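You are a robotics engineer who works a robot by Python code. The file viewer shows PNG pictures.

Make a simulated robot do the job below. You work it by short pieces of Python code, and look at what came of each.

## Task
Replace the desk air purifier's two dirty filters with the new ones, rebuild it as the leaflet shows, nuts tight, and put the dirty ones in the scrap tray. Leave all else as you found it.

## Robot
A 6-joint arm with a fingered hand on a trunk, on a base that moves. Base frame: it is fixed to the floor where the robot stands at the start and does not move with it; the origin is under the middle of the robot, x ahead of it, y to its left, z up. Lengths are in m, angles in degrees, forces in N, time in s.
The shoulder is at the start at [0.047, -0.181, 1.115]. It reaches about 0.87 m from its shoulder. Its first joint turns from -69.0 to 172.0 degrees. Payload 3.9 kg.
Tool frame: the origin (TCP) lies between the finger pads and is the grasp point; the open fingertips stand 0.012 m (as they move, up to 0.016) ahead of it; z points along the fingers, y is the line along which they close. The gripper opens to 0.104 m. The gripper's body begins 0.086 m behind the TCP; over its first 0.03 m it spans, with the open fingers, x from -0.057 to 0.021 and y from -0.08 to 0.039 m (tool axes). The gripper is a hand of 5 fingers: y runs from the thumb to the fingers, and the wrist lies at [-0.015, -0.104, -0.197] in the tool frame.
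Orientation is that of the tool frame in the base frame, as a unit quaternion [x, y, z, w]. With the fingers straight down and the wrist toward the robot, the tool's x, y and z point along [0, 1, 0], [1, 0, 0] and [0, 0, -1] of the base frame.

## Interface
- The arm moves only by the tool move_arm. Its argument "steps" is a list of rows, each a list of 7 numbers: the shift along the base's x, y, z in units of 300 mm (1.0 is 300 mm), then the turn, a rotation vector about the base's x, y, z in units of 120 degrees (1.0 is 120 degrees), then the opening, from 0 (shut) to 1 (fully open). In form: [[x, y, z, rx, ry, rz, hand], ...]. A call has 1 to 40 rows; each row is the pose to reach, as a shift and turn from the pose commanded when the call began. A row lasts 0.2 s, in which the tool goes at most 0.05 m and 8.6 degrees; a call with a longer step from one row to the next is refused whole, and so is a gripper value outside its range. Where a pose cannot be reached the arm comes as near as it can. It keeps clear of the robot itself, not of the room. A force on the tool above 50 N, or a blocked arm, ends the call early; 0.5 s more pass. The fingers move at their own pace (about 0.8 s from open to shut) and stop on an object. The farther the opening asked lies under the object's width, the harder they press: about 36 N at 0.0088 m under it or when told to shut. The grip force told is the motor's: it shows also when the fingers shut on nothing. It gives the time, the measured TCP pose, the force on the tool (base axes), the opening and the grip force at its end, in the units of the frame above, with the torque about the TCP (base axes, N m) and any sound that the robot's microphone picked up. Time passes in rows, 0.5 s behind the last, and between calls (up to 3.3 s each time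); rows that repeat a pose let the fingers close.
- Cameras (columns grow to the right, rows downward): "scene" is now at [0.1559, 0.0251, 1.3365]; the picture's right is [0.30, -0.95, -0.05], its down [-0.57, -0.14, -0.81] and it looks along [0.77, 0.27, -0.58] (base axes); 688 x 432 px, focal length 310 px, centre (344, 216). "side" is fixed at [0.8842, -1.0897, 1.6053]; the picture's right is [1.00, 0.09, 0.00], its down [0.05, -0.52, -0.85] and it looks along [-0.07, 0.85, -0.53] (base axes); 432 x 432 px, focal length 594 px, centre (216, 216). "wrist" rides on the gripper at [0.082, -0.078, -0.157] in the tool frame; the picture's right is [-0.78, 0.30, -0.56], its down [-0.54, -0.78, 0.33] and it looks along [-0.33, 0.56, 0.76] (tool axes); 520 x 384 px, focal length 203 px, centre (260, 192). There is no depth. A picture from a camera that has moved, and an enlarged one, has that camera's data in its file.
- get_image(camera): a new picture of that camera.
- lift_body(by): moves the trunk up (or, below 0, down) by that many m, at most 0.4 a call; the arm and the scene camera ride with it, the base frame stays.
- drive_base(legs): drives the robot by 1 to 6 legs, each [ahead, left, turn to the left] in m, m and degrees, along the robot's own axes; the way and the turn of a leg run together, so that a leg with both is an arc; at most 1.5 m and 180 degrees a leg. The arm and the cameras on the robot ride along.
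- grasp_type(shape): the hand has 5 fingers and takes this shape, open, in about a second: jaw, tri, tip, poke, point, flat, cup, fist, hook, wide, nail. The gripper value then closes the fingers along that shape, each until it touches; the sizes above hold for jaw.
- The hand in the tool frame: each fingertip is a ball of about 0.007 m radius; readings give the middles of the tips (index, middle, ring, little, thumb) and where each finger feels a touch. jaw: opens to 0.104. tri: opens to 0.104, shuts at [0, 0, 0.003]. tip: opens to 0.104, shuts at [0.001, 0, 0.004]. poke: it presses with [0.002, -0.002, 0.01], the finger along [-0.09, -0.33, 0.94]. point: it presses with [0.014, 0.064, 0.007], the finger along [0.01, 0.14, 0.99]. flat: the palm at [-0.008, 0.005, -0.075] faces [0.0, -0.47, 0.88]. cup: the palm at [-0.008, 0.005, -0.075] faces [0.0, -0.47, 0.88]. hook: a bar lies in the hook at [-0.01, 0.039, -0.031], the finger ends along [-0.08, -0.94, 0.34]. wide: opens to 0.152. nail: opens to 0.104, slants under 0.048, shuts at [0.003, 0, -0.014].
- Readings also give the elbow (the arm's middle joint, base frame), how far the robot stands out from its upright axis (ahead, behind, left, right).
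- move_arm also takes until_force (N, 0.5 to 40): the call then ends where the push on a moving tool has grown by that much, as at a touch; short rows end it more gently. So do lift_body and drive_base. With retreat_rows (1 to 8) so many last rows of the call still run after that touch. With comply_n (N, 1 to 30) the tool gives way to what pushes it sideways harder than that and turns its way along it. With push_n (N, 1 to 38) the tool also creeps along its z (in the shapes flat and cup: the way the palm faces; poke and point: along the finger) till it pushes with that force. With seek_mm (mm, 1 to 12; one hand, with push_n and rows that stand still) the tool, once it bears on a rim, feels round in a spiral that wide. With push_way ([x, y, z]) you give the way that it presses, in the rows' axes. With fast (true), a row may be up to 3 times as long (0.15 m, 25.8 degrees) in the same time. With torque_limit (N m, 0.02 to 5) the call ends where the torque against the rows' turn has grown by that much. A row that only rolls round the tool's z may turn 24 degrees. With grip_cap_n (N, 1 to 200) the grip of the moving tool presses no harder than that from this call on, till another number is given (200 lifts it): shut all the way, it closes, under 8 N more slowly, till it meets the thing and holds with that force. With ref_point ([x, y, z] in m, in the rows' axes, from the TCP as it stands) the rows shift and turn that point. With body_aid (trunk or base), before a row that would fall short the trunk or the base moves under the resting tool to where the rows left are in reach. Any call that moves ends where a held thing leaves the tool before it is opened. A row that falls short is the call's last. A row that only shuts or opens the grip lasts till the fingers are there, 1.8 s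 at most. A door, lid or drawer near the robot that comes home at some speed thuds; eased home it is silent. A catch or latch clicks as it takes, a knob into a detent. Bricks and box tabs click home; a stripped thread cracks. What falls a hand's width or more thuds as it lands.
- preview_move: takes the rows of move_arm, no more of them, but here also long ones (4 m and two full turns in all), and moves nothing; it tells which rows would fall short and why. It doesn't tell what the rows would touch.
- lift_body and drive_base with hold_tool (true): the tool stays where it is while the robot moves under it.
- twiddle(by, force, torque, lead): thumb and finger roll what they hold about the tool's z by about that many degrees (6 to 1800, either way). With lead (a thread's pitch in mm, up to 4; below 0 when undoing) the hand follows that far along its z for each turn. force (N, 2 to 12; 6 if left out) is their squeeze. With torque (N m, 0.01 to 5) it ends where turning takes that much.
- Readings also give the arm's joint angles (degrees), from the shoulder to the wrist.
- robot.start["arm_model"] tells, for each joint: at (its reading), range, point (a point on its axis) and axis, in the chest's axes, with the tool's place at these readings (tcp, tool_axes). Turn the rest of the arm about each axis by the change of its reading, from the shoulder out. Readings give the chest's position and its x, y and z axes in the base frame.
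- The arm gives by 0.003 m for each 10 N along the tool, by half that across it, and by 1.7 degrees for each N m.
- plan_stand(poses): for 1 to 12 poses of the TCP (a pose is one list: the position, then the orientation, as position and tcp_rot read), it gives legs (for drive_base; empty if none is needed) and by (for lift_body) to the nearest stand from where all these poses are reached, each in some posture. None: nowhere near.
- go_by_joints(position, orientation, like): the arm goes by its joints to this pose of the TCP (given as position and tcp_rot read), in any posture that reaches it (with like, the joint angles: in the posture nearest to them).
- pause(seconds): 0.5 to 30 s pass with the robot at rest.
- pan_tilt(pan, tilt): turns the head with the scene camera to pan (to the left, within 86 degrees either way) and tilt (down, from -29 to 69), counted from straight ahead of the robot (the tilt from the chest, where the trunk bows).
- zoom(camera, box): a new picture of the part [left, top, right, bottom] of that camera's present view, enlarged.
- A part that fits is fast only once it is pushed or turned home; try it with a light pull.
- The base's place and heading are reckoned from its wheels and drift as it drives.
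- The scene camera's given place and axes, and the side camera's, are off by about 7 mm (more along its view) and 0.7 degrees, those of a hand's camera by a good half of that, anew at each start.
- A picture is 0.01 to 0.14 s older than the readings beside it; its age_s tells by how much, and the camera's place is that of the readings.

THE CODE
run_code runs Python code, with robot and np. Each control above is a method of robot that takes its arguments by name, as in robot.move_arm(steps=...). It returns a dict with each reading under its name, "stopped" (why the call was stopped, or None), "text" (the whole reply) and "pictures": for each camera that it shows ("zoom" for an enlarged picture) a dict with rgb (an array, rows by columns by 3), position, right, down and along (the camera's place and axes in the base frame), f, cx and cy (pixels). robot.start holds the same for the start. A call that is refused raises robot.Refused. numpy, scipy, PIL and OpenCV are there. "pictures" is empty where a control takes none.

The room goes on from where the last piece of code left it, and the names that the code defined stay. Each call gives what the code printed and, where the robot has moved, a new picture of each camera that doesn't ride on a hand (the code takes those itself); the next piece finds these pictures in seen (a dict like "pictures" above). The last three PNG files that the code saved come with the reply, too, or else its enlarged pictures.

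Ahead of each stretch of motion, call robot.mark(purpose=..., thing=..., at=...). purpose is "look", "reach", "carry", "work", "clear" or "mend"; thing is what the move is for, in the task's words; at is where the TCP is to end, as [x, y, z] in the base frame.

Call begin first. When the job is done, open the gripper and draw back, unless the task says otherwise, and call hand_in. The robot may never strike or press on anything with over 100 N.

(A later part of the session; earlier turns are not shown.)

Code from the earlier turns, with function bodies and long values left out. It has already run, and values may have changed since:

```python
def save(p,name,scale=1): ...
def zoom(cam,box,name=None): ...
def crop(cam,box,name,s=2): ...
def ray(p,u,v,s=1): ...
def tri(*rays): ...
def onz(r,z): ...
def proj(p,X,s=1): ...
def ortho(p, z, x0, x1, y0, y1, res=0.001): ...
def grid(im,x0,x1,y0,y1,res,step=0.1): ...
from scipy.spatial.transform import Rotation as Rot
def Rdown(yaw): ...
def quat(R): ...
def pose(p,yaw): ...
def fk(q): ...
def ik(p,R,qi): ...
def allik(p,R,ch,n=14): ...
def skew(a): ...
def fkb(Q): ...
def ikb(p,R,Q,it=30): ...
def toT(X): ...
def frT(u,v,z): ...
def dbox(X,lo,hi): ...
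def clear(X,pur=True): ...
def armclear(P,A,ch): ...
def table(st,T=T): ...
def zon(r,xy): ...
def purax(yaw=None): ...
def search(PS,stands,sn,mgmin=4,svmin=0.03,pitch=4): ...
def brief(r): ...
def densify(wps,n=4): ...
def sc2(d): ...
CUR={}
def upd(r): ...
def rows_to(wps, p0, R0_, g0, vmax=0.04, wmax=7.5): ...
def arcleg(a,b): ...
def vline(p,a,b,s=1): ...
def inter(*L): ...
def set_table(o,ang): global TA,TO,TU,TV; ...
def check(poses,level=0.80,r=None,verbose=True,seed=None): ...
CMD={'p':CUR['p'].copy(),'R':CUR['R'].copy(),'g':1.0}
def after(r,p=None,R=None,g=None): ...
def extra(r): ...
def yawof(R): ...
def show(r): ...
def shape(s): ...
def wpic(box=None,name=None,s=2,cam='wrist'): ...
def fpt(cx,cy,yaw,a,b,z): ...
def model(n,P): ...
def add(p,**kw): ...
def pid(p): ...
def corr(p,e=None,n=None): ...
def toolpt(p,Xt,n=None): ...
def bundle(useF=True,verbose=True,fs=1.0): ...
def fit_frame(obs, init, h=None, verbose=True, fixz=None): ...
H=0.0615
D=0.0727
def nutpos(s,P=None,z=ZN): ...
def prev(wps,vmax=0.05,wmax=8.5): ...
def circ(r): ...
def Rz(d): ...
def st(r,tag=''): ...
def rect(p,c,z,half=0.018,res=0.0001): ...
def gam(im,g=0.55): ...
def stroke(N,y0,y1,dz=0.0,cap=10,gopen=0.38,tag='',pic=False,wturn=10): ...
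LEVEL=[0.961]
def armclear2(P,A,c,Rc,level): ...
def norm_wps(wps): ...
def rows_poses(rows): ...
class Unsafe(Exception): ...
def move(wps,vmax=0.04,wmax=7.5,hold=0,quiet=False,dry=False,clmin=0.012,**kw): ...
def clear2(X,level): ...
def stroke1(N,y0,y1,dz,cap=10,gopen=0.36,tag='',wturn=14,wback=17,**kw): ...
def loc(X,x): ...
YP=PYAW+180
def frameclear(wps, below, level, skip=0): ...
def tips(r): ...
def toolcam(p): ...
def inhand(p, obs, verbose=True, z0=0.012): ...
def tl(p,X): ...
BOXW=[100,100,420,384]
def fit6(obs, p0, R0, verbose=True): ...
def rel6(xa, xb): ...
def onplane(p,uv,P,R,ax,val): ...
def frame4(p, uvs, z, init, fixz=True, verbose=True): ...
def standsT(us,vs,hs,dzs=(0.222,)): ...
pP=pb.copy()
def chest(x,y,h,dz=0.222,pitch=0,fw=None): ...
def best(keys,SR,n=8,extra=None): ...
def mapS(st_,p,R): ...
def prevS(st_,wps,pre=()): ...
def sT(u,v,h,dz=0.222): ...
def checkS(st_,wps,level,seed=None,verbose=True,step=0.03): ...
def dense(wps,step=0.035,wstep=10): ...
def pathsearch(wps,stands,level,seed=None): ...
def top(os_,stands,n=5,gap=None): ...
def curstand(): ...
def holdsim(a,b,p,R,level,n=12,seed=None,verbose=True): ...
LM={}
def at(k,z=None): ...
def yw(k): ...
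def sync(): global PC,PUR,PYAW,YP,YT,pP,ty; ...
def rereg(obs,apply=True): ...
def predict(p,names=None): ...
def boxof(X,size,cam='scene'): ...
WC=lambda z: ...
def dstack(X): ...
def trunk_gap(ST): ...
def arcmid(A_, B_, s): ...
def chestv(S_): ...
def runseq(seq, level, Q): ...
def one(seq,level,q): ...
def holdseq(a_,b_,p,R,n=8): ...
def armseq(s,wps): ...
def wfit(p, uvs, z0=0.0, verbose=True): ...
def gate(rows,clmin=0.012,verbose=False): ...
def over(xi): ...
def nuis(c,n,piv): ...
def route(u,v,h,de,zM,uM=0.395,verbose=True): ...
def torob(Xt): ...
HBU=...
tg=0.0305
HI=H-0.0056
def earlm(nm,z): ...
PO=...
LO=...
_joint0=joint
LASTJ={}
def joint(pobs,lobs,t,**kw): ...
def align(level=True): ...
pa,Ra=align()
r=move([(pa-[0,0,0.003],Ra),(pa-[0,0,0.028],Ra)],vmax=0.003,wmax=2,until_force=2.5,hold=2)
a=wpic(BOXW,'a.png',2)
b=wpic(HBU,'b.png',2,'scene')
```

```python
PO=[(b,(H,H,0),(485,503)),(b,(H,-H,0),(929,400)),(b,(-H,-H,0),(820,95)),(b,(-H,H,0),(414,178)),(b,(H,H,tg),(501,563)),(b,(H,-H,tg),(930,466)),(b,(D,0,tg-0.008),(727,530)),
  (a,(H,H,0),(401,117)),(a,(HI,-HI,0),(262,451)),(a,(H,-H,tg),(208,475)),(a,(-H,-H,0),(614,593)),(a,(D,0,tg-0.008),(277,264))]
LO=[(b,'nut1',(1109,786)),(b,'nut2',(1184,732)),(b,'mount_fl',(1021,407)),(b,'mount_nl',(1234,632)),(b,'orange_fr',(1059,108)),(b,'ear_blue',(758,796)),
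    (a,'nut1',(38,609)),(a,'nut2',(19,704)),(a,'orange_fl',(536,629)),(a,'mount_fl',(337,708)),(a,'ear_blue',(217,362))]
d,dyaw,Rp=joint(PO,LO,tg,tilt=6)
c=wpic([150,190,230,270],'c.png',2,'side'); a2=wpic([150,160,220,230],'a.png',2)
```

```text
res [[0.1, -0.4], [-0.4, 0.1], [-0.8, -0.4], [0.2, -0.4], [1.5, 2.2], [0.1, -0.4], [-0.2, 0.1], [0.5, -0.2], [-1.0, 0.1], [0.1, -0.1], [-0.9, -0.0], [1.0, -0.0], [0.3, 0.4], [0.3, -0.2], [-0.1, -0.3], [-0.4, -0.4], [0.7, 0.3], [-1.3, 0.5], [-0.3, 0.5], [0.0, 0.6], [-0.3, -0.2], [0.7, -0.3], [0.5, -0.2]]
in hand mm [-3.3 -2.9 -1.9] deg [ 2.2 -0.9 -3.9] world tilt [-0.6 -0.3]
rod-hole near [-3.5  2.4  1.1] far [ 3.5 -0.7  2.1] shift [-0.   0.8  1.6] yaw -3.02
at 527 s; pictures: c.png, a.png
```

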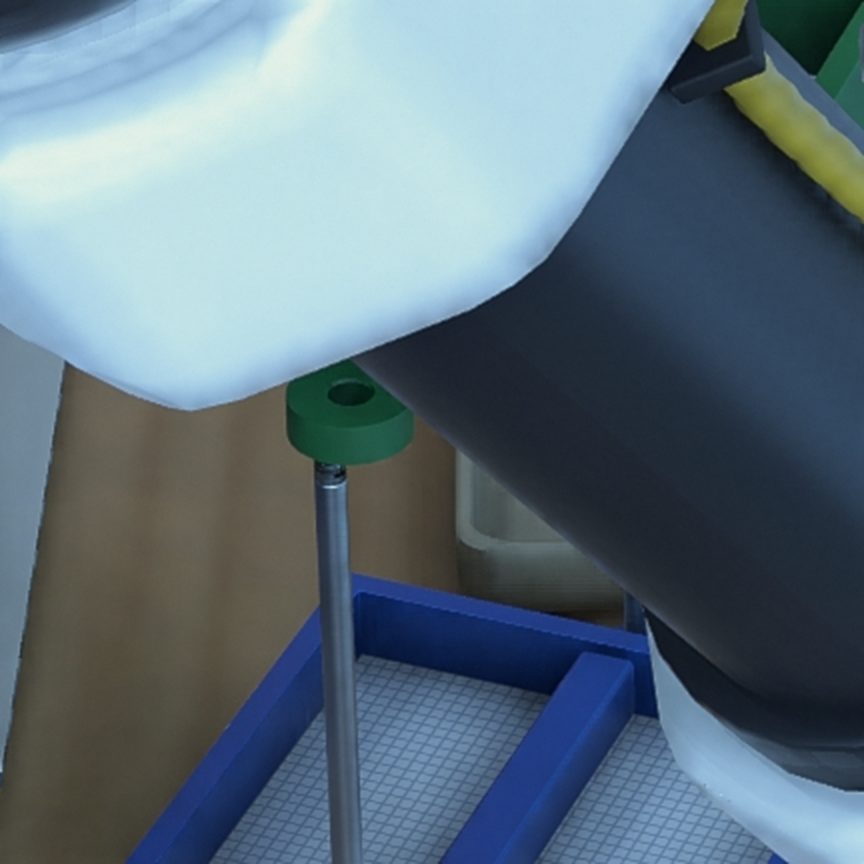

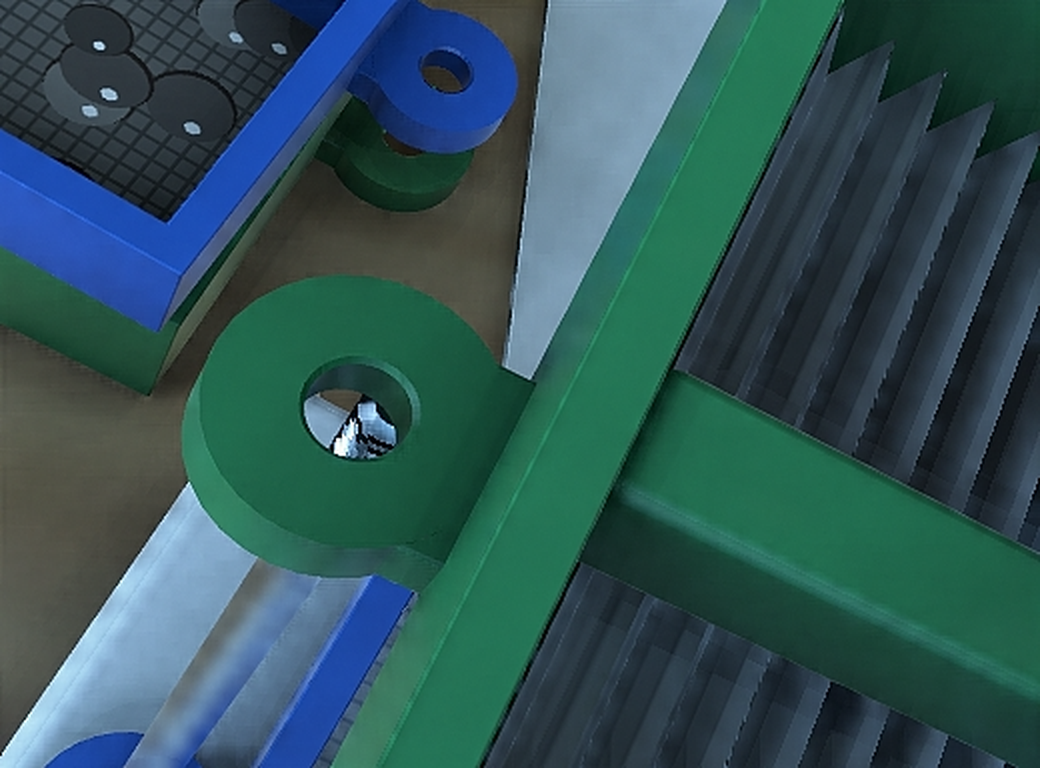

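```python
for s_ in ('near','far'): LM['rod_'+s_][2]=0.9745
robot.mark(purpose='mend',thing='new green filter',at=[float(v) for v in CMD['p']])
pa,Ra=align(level=False); print(pa,CMD['p'],yawof(Ra))
r=move([(CMD['p']+[0,0,0.003],CMD['R']),(pa+[0,0,0.003],Ra)],vmax=0.003,wmax=1.5); tips(r)
a=wpic(BOXW,'a.png',2); b=wpic(HBU,'b.png',2,'scene'); c=wpic([150,190,230,270],'c.png',2,'side')
```

```text
[ 0.7794 -0.0756  1.0027] [ 0.7795 -0.0766  1.0027] 156.2385610963026
t 528.3 p [ 0.7797 -0.0755  1.0046] yaw 156.6 z-axis [-0.055 -0.003 -0.998] F [0.0, -0.2, -1.1] T [0.03, -0.05, -0.03] w 0.0039 gf 16.0 q [18.8, 29.3, 0.0, 106.6, 64.3, -95.5, -39.9]
    fingertips: [[0.0089, 0.0074, 0.0051], [-0.0087, 0.0085, 0.0038], [-0.0249, -0.0054, -0.0663], [-0.0371, -0.006, -0.0712], [-0.0005, -0.0134, 0.0039]]
    touch: [[0.0087, 0.0046, 0.004], [-0.0095, 0.0051, 0.0038], -, -, [-0.0001, -0.0082, 0.0031]]
    joints allow a turn about the tool's z of: [110.0, -30.0]
   tips [[0.0089, 0.0074, 0.0051], [-0.0087, 0.0085, 0.0038], [-0.0249, -0.0054, -0.0663], [-0.0005, -0.0134, 0.0039]] ['touch: [[0.0087, 0.0046, 0.004], [-0.0095, 0.0051, 0.0038], -, -, [-0.0001, -0.0082, 0.0031]]'] F [0.0, -0.2, -1.1] w 0.0039 gf 16.0 p [ 0.7797 -0.0755  1.0046]
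at 528 s; pictures: scene, side, a.png, b.png, c.png
```

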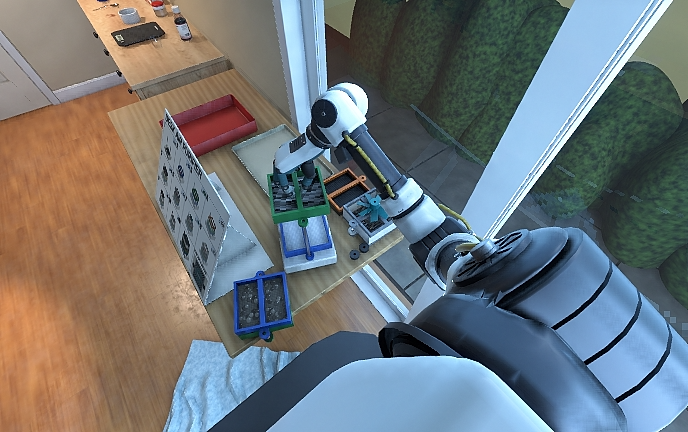

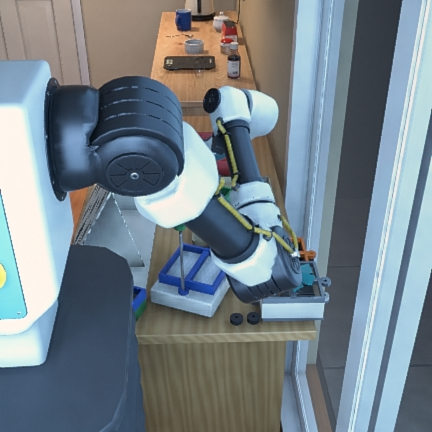

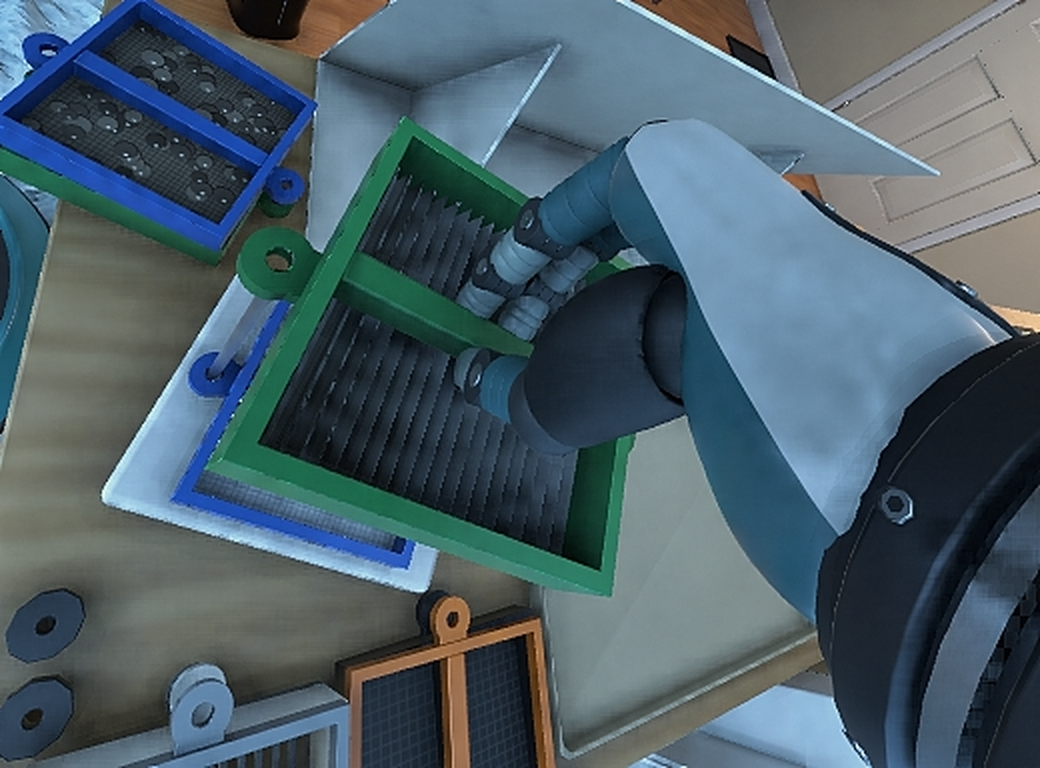

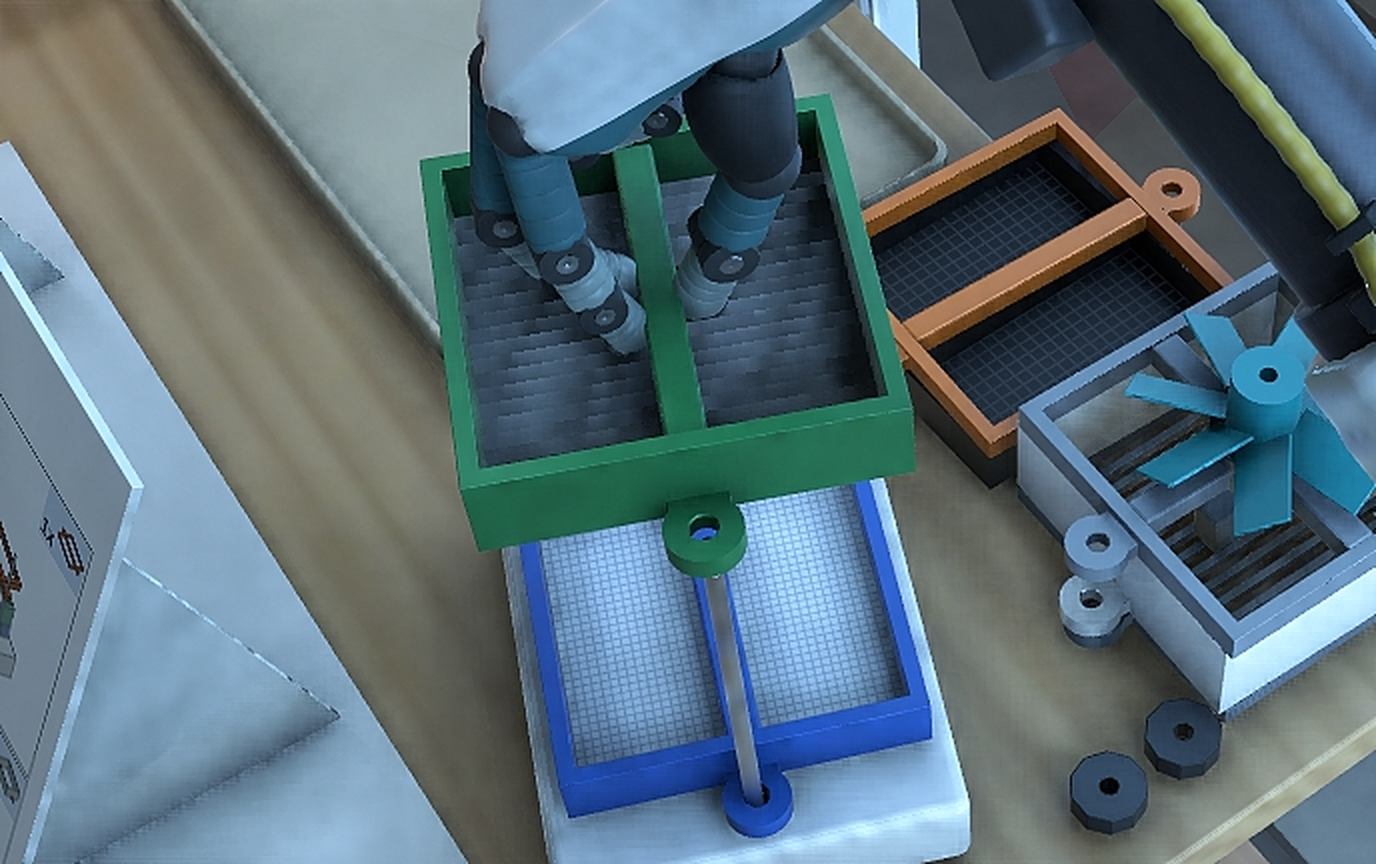

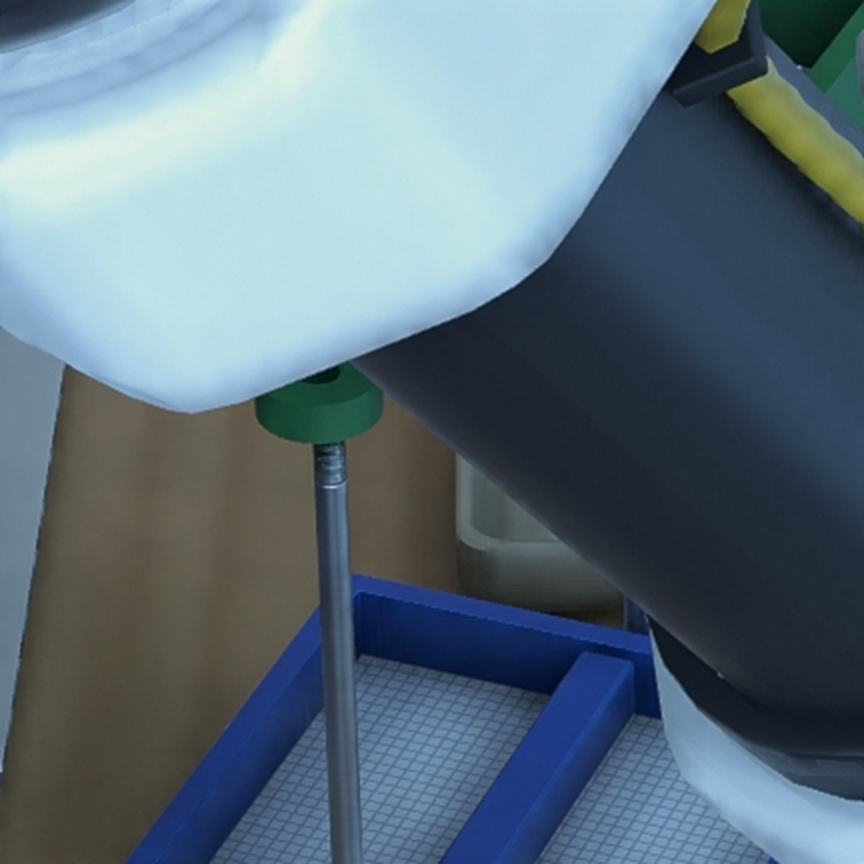

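```python
PO=[(b,(H,H,0),(461,490)),(b,(H,-H,0),(912,407)),(b,(-H,-H,0),(831,94)),(b,(-H,H,0),(419,160)),(b,(H,H,tg),(479,551)),(b,(H,-H,tg),(915,470)),(b,(D,0,tg-0.008),(704,526)),
  (a,(H,H,0),(404,116)),(a,(HI,-HI,0),(258,443)),(a,(H,-H,tg),(206,467)),(a,(-H,-H,0),(612,596)),(a,(D,0,tg-0.008),(279,259))]
LO=[(b,'nut1',(1109,786)),(b,'nut2',(1184,732)),(b,'mount_fl',(1021,407)),(b,'mount_nl',(1234,632)),(b,'orange_fr',(1059,108)),(b,'ear_blue',(758,796)),
    (a,'nut1',(45,625)),(a,'nut2',(33,717)),(a,'orange_fl',(541,617)),(a,'mount_fl',(348,707)),(a,'ear_blue',(214,372))]
d,dyaw,Rp=joint(PO,LO,tg,tilt=6)
pa,Ra=align(level=False); print(pa,CMD['p'],yawof(Ra))
if np.linalg.norm(d[:2])<0.003 and abs(dyaw)<2.5:
    robot.mark(purpose='carry',thing='new green filter',at=[pa[0],pa[1],0.867])
    r=move([(pa,Ra),(pa-[0,0,0.02],Ra)],vmax=0.002,wmax=1.5,until_force=2.5,hold=2); tips(r)
    a=wpic(BOXW,'a.png',2); b=wpic(HBU,'b.png',2,'scene'); c=wpic([150,190,230,270],'c.png',2,'side')
```

```text
res [[-0.2, -1.2], [-0.1, -0.6], [-1.5, -0.8], [0.3, -0.4], [1.0, 1.0], [0.1, 1.2], [-0.0, 0.8], [0.7, -0.2], [-0.2, -0.3], [-0.4, 0.6], [-0.6, -0.3], [0.7, 0.2], [0.4, 0.3], [0.3, -0.3], [-0.1, -0.2], [-0.4, -0.5], [0.6, 0.5], [-1.1, 0.5], [0.7, -0.1], [-0.3, 1.4], [-0.4, 0.8], [0.6, -1.0], [-0.5, -0.4]]
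in hand mm [-2.2 -1.3 -3.6] deg [ 2.9 -0.9 -2.8] world tilt [-0.2 -0.4]
rod-hole near [ 2.2  0.5 -3.7] far [ 0.2  0.5 -2.5] shift [ 1.2  0.5 -3.1] yaw 0.73
[ 0.7806 -0.0751  1.0057] [ 0.7794 -0.0756  1.0057] 156.9684133819036
t 531.0 p [ 0.7808 -0.0748  0.9875] yaw 157.3 z-axis [-0.052 -0.001 -0.999] F [-0.1, 1.8, -1.3] T [-0.01, 0.03, 0.04] w 0.0044 gf 15.6 q [17.7, 28.4, 0.0, 104.9, 63.1, -94.1, -42.8]
    fingertips: [[0.0089, 0.0074, 0.0051], [-0.0087, 0.0085, 0.0038], [-0.0249, -0.0054, -0.0663], [-0.0371, -0.006, -0.0712], [0.0001, -0.0119, 0.0033]]
    touch: [[0.0087, 0.0045, 0.0047], [-0.0085, 0.0053, 0.0038], -, -, [0.0012, -0.0084, 0.0033]]
    joints allow a turn about the tool's z of: [110.0, -30.0]
    stopped in row 11: the force on the tool changed by as much as was asked; the commanded pose now lies on the row's line, as far along as the tool got
   tips [[0.0089, 0.0074, 0.0051], [-0.0087, 0.0085, 0.0038], [-0.0249, -0.0054, -0.0663], [0.0001, -0.0119, 0.0033]] ['touch: [[0.0087, 0.0045, 0.0047], [-0.0085, 0.0053, 0.0038], -, -, [0.0012, -0.0084, 0.0033]]'] F [-0.1, 1.8, -1.3] w 0.0044 gf 15.6 p [ 0.7808 -0.0748  0.9875]
at 531 s; pictures: scene, side, a.png, b.png, c.png
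```

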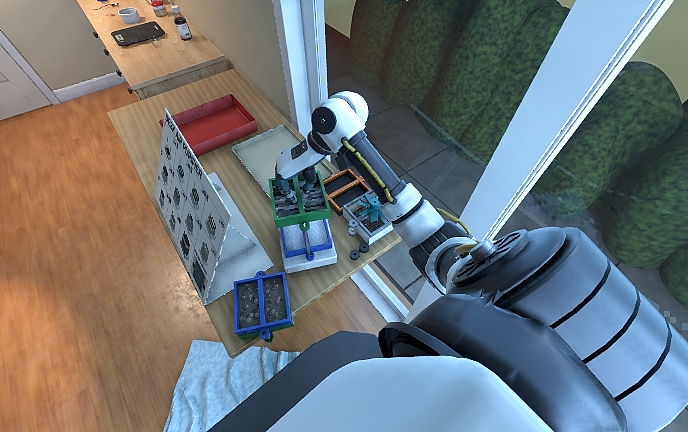

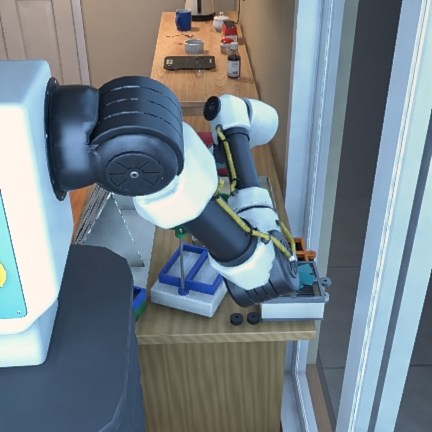

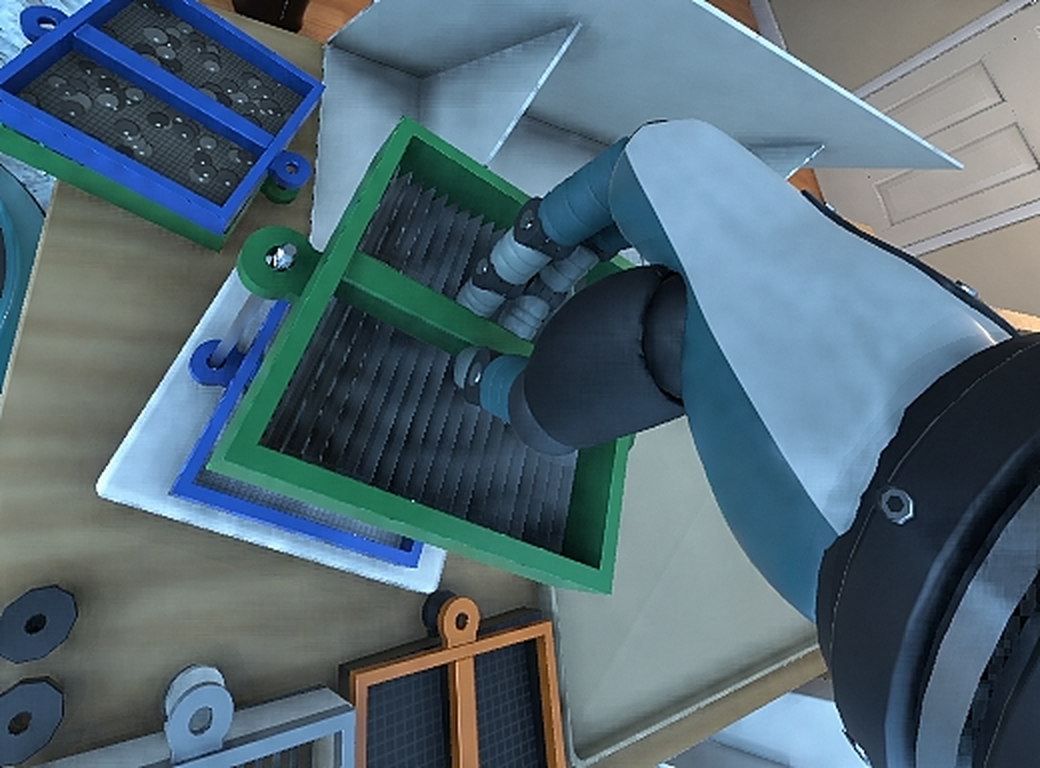

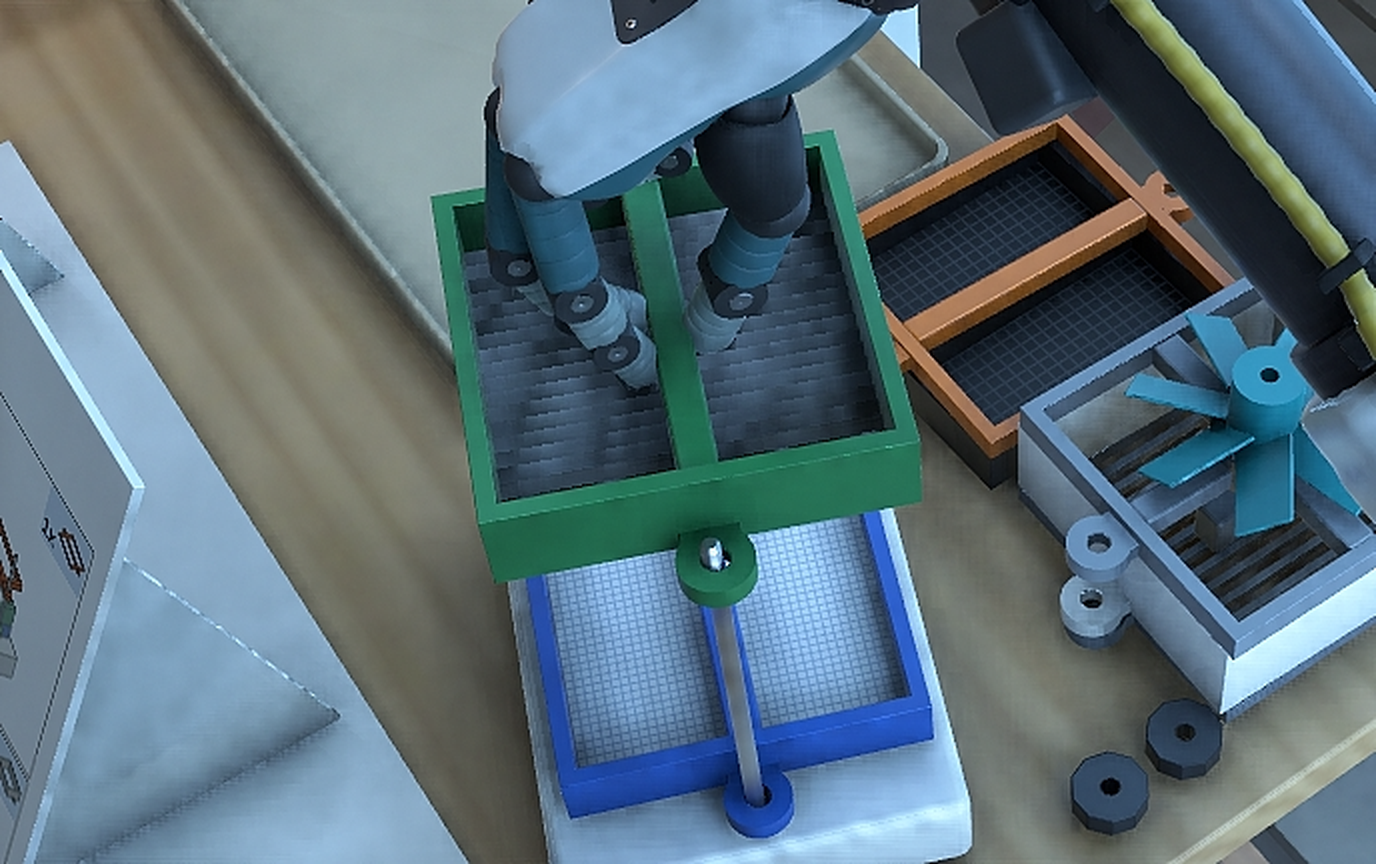

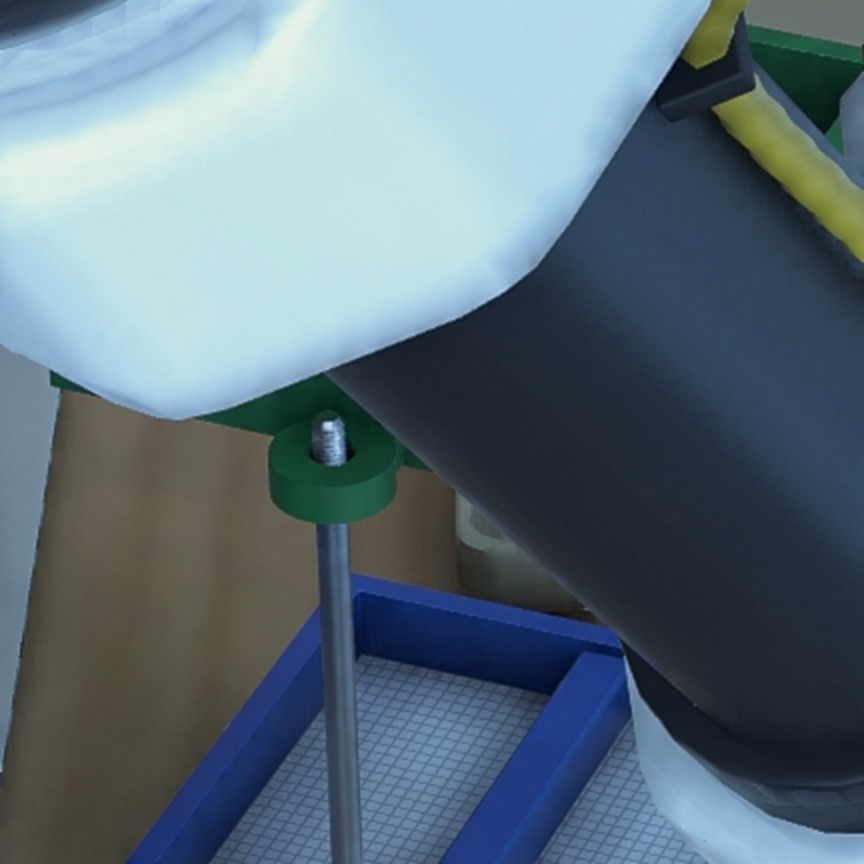

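```python
def slide(pxy,R,zfast,zend,f=4):
    r=move([(pxy*[1,1,0]+[0,0,zfast],R)],vmax=0.01,until_force=f,quiet=True); tips(r)
    if not r['stopped']:
        r=move([(pxy*[1,1,0]+[0,0,zend],R)],vmax=0.004,until_force=f); tips(r)
    return r
pa=pa+np.array([-0.0003,0.0008,0])
r=slide(pa,Ra,0.88,0.861)
a=wpic(BOXW,'a.png',2); HB=boxof(pP+[0,0,0.88],100); b=wpic(HB,'b.png',2,'scene'); c=wpic([145,230,245,330],'c.png',2,'side')
```

```text
STOPPED stopped in row 1: the force on the tool changed by as much as was asked; the commanded pose now lies on the row's line, as far along as the tool got
   tips [[0.0089, 0.0074, 0.0051], [-0.0087, 0.0085, 0.0038], [-0.0249, -0.0054, -0.0663], [0.0001, -0.0119, 0.0033]] ['touch: [[0.0095, 0.0039, 0.0048], [-0.0089, 0.0055, 0.004], -, -, [0.0008, -0.0081, 0.0028]]'] F [-1.2, 2.1, -0.5] w 0.0044 gf 16.0 p [ 0.7817 -0.074   0.9883]
at 532 s; pictures: scene, side, a.png, b.png, c.png
```

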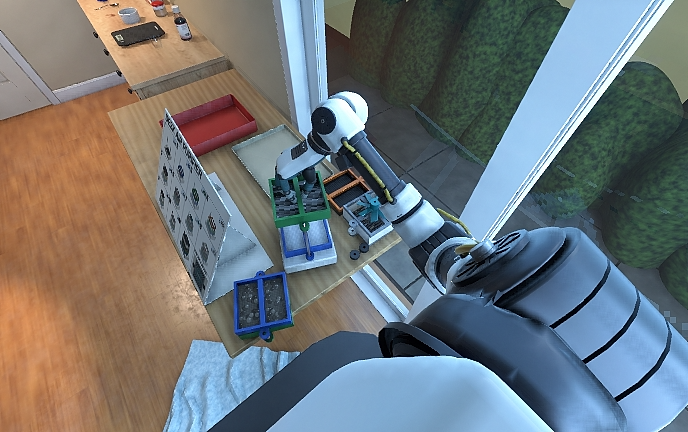

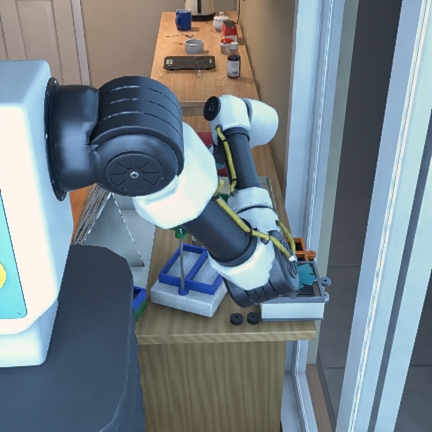

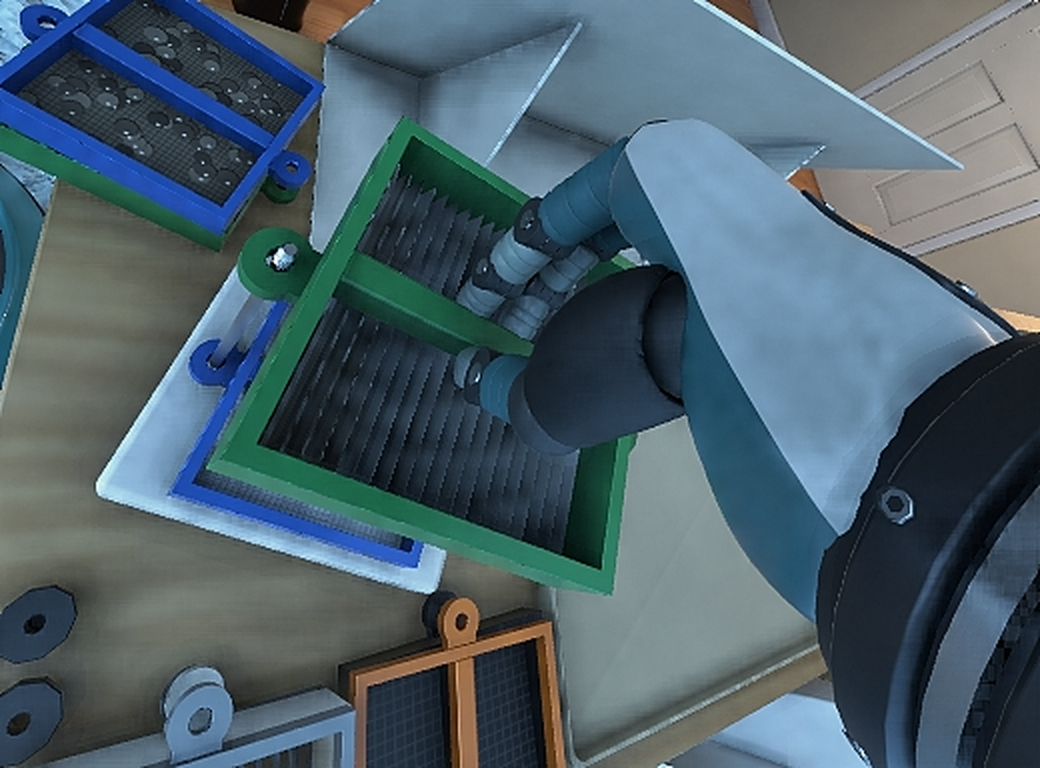

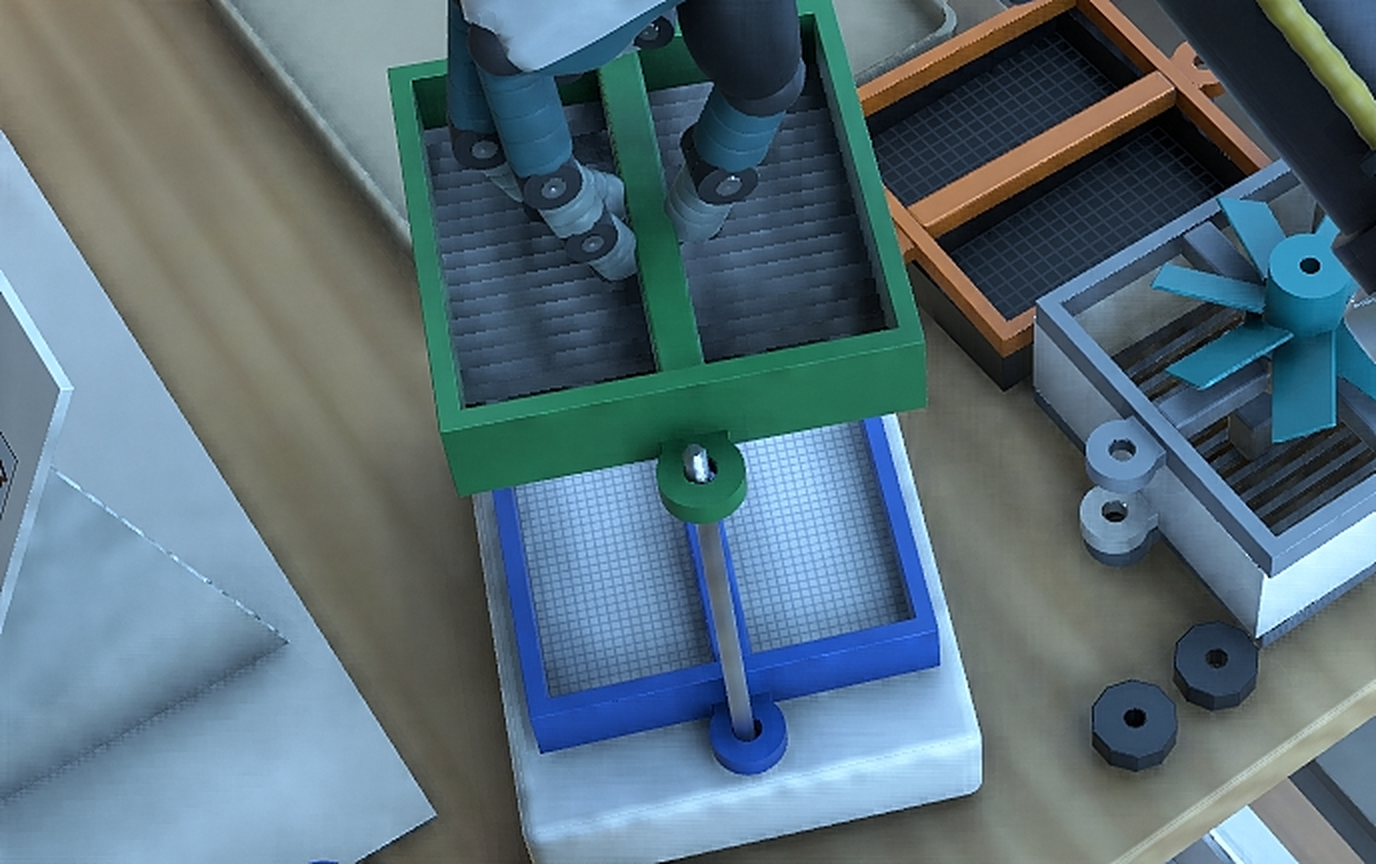

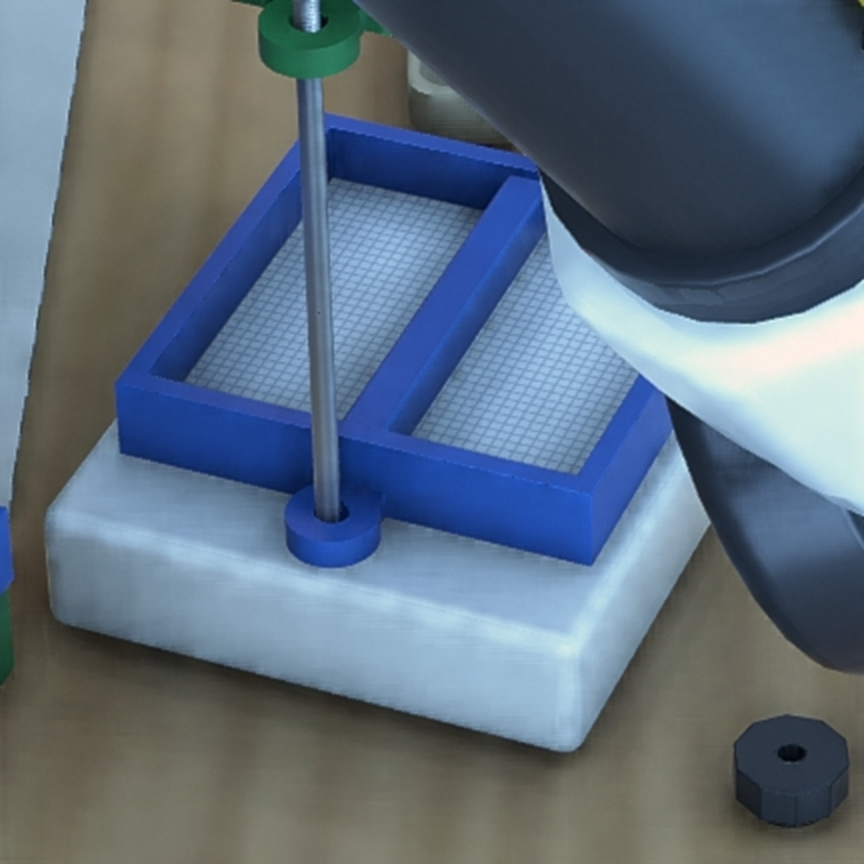

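```python
pa=CMD['p']+np.array([-0.0010,0.0012,0.001])
r=move([(pa,Ra)],hold=2,quiet=True); tips(r)
r=slide(pa,Ra,0.88,0.861)
a=wpic(BOXW,'a.png',2); b=wpic(HB,'b.png',2,'scene')
```

```text
tips [[0.0084, 0.0076, 0.0049], [-0.0087, 0.0085, 0.0038], [-0.0249, -0.0054, -0.0663], [0.0001, -0.013, 0.0032]] ['touch: [[0.008, 0.0045, 0.0054], [-0.0098, 0.0048, 0.0041], -, -, [0.0016, -0.0083, 0.0036]]'] F [-0.54, -0.01, -1.21] w 0.0036 gf 16.2 p [ 0.781  -0.0753  0.9883]
   tips [[0.0092, 0.0079, 0.004], [-0.0087, 0.0085, 0.0038], [-0.0249, -0.0054, -0.0663], [0.0001, -0.013, 0.0032]] ['touch: [[0.0089, 0.002, 0.0044], [-0.0083, 0.0035, 0.0044], -, -, [0.0001, -0.0074, 0.0032]]'] F [0.5, 0.8, -1.2] w 0.0037 gf 15.6 p [ 0.7794 -0.0745  0.8787]
t 539.1 p [ 0.7801 -0.0738  0.8669] yaw 156.6 z-axis [-0.057 -0.009 -0.998] F [0.1, 0.9, -0.8] T [-0.01, -0.02, 0.01] w 0.0049 gf 16.2 q [14.7, 21.2, 0.0, 88.2, 56.1, -83.9, -58.7]
    fingertips: [[0.0076, 0.008, 0.0036], [-0.0087, 0.0085, 0.0038], [-0.0249, -0.0054, -0.0663], [-0.0371, -0.006, -0.0712], [0.0001, -0.013, 0.0032]]
    touch: [[0.0077, 0.0044, 0.0041], [-0.0092, 0.0052, 0.0045], -, -, [-0.0005, -0.0081, 0.0027]]
    joints allow a turn about the tool's z of: [200.0, -60.0]
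    stopped in row 5: the force on the tool changed by as much as was asked; the commanded pose now lies on the row's line, as far along as the tool got
   tips [[0.0076, 0.008, 0.0036], [-0.0087, 0.0085, 0.0038], [-0.0249, -0.0054, -0.0663], [0.0001, -0.013, 0.0032]] ['touch: [[0.0077, 0.0044, 0.0041], [-0.0092, 0.0052, 0.0045], -, -, [-0.0005, -0.0081, 0.0027]]'] F [0.1, 0.9, -0.8] w 0.0049 gf 16.2 p [ 0.7801 -0.0738  0.8669]
at 539 s; pictures: scene, side, a.png, b.png
```

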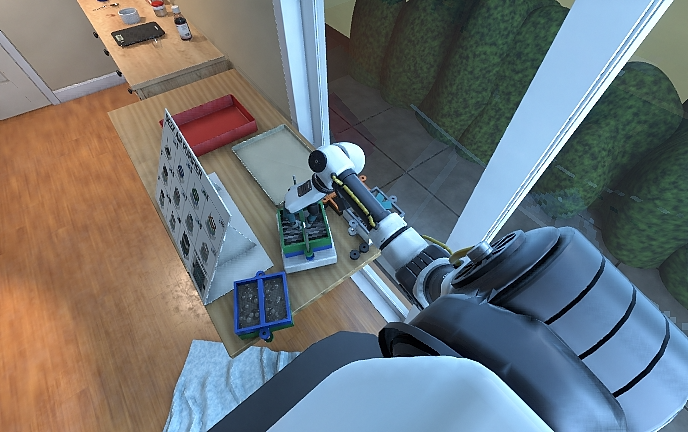

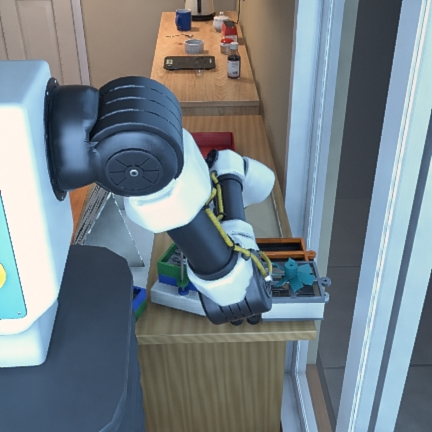

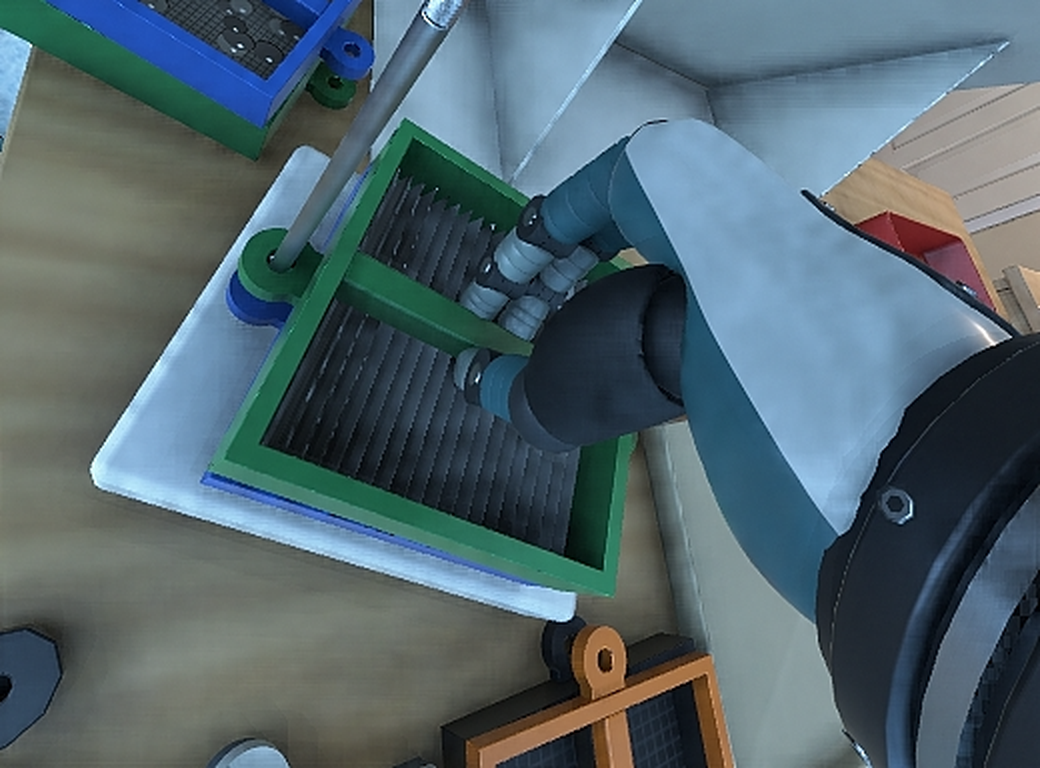

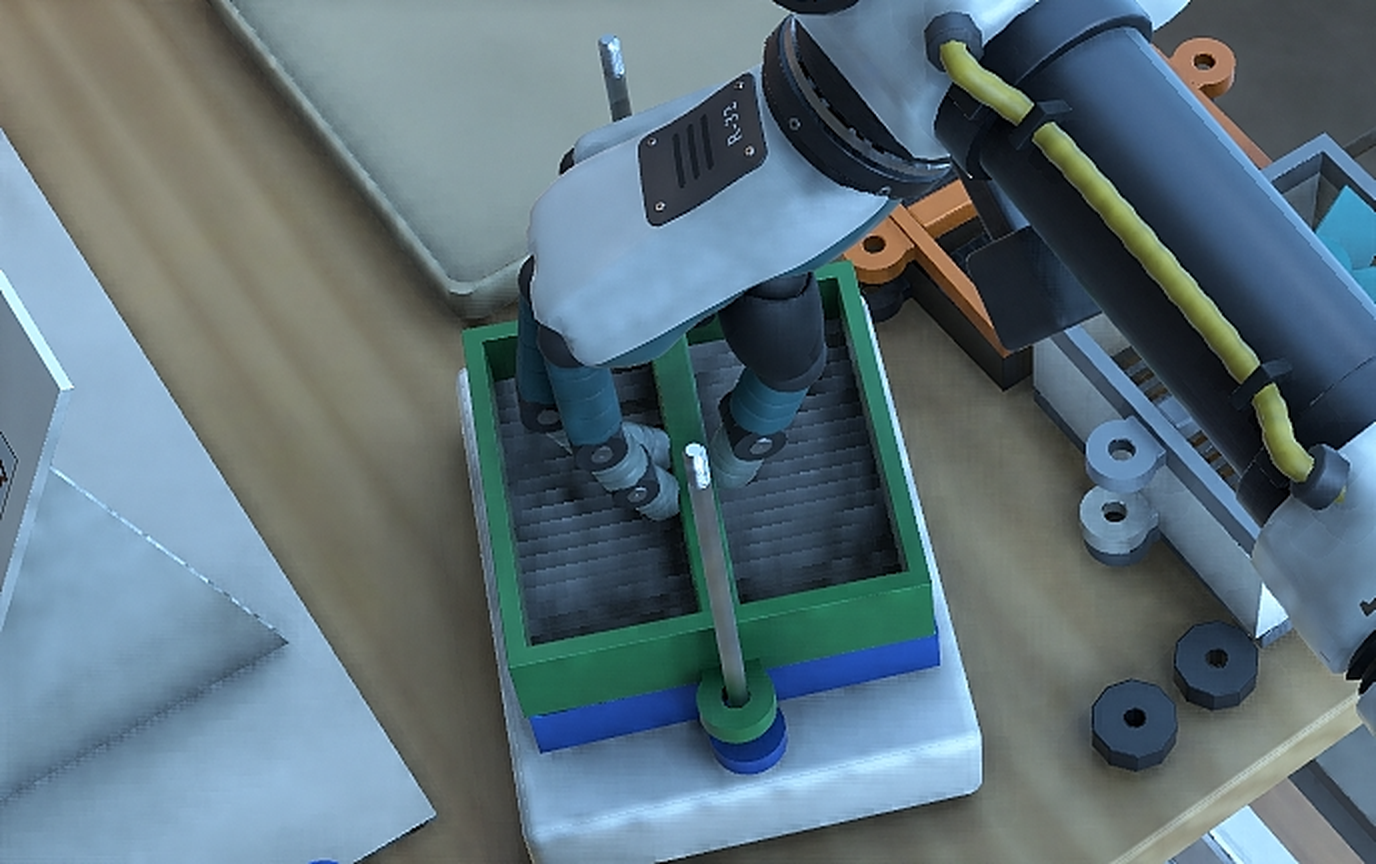

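```python
LEVEL[0]=0.871
pc_=CMD['p'].copy()
robot.mark(purpose='clear',thing='new green filter',at=[pc_[0],pc_[1],0.99])
r=move([(pc_,CMD['R'],0.28)],quiet=True); tips(r)
r=move([(pc_+[0,0,0.03],YP-1),(pc_*[1,1,0]+[0,0,0.975],YP)],vmax=0.035,quiet=True)
po=at('orange',0); yo=yw('orange')
robot.mark(purpose='reach',thing='orange gasket',at=[po[0],po[1],0.81])
W=[(frT(0.325,0.16,0.997),152),(frT(0.41,0.19,0.993),122),(frT(0.475,0.22,0.93),97),(po+[0,0,0.86],yo),(po+[0,0,0.828],yo)]
r=move(W,vmax=0.04); tips(r)
a=wpic(BOXW,'a.png',2); b=wpic(boxof(frT(0.38,0.18,0.86),120),'b.png',2,'scene')
```

```text
tips [[0.0079, 0.0217, 0.0045], [-0.0082, 0.0211, 0.0036], [-0.0246, -0.0053, -0.0572], [0.0003, -0.0217, 0.0028]] [] F [0.01, 0.04, 0.1] w 0.0273 gf 0.0 p [ 0.7802 -0.074   0.8669]
t 545.1 p [0.9647 0.0101 0.8279] yaw 93.6 z-axis [ 0.002 -0.004 -1.   ] F [0.8, -0.5, -0.2] T [0.0, -0.02, -0.04] w 0.0272 gf 0.0 q [21.1, 26.2, 0.0, 63.4, 31.1, -50.7, -11.6]
    fingertips: [[0.0079, 0.0217, 0.0045], [-0.0082, 0.0211, 0.0036], [-0.0251, -0.0068, -0.0547], [-0.0357, -0.0089, -0.061], [0.0003, -0.0217, 0.0028]]
    joints allow a turn about the tool's z of: [100.0, -30.0]
   tips [[0.0079, 0.0217, 0.0045], [-0.0082, 0.0211, 0.0036], [-0.0251, -0.0068, -0.0547], [0.0003, -0.0217, 0.0028]] [] F [0.8, -0.5, -0.2] w 0.0272 gf 0.0 p [0.9647 0.0101 0.8279]
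at 545 s; pictures: scene, side, a.png, b.png
```

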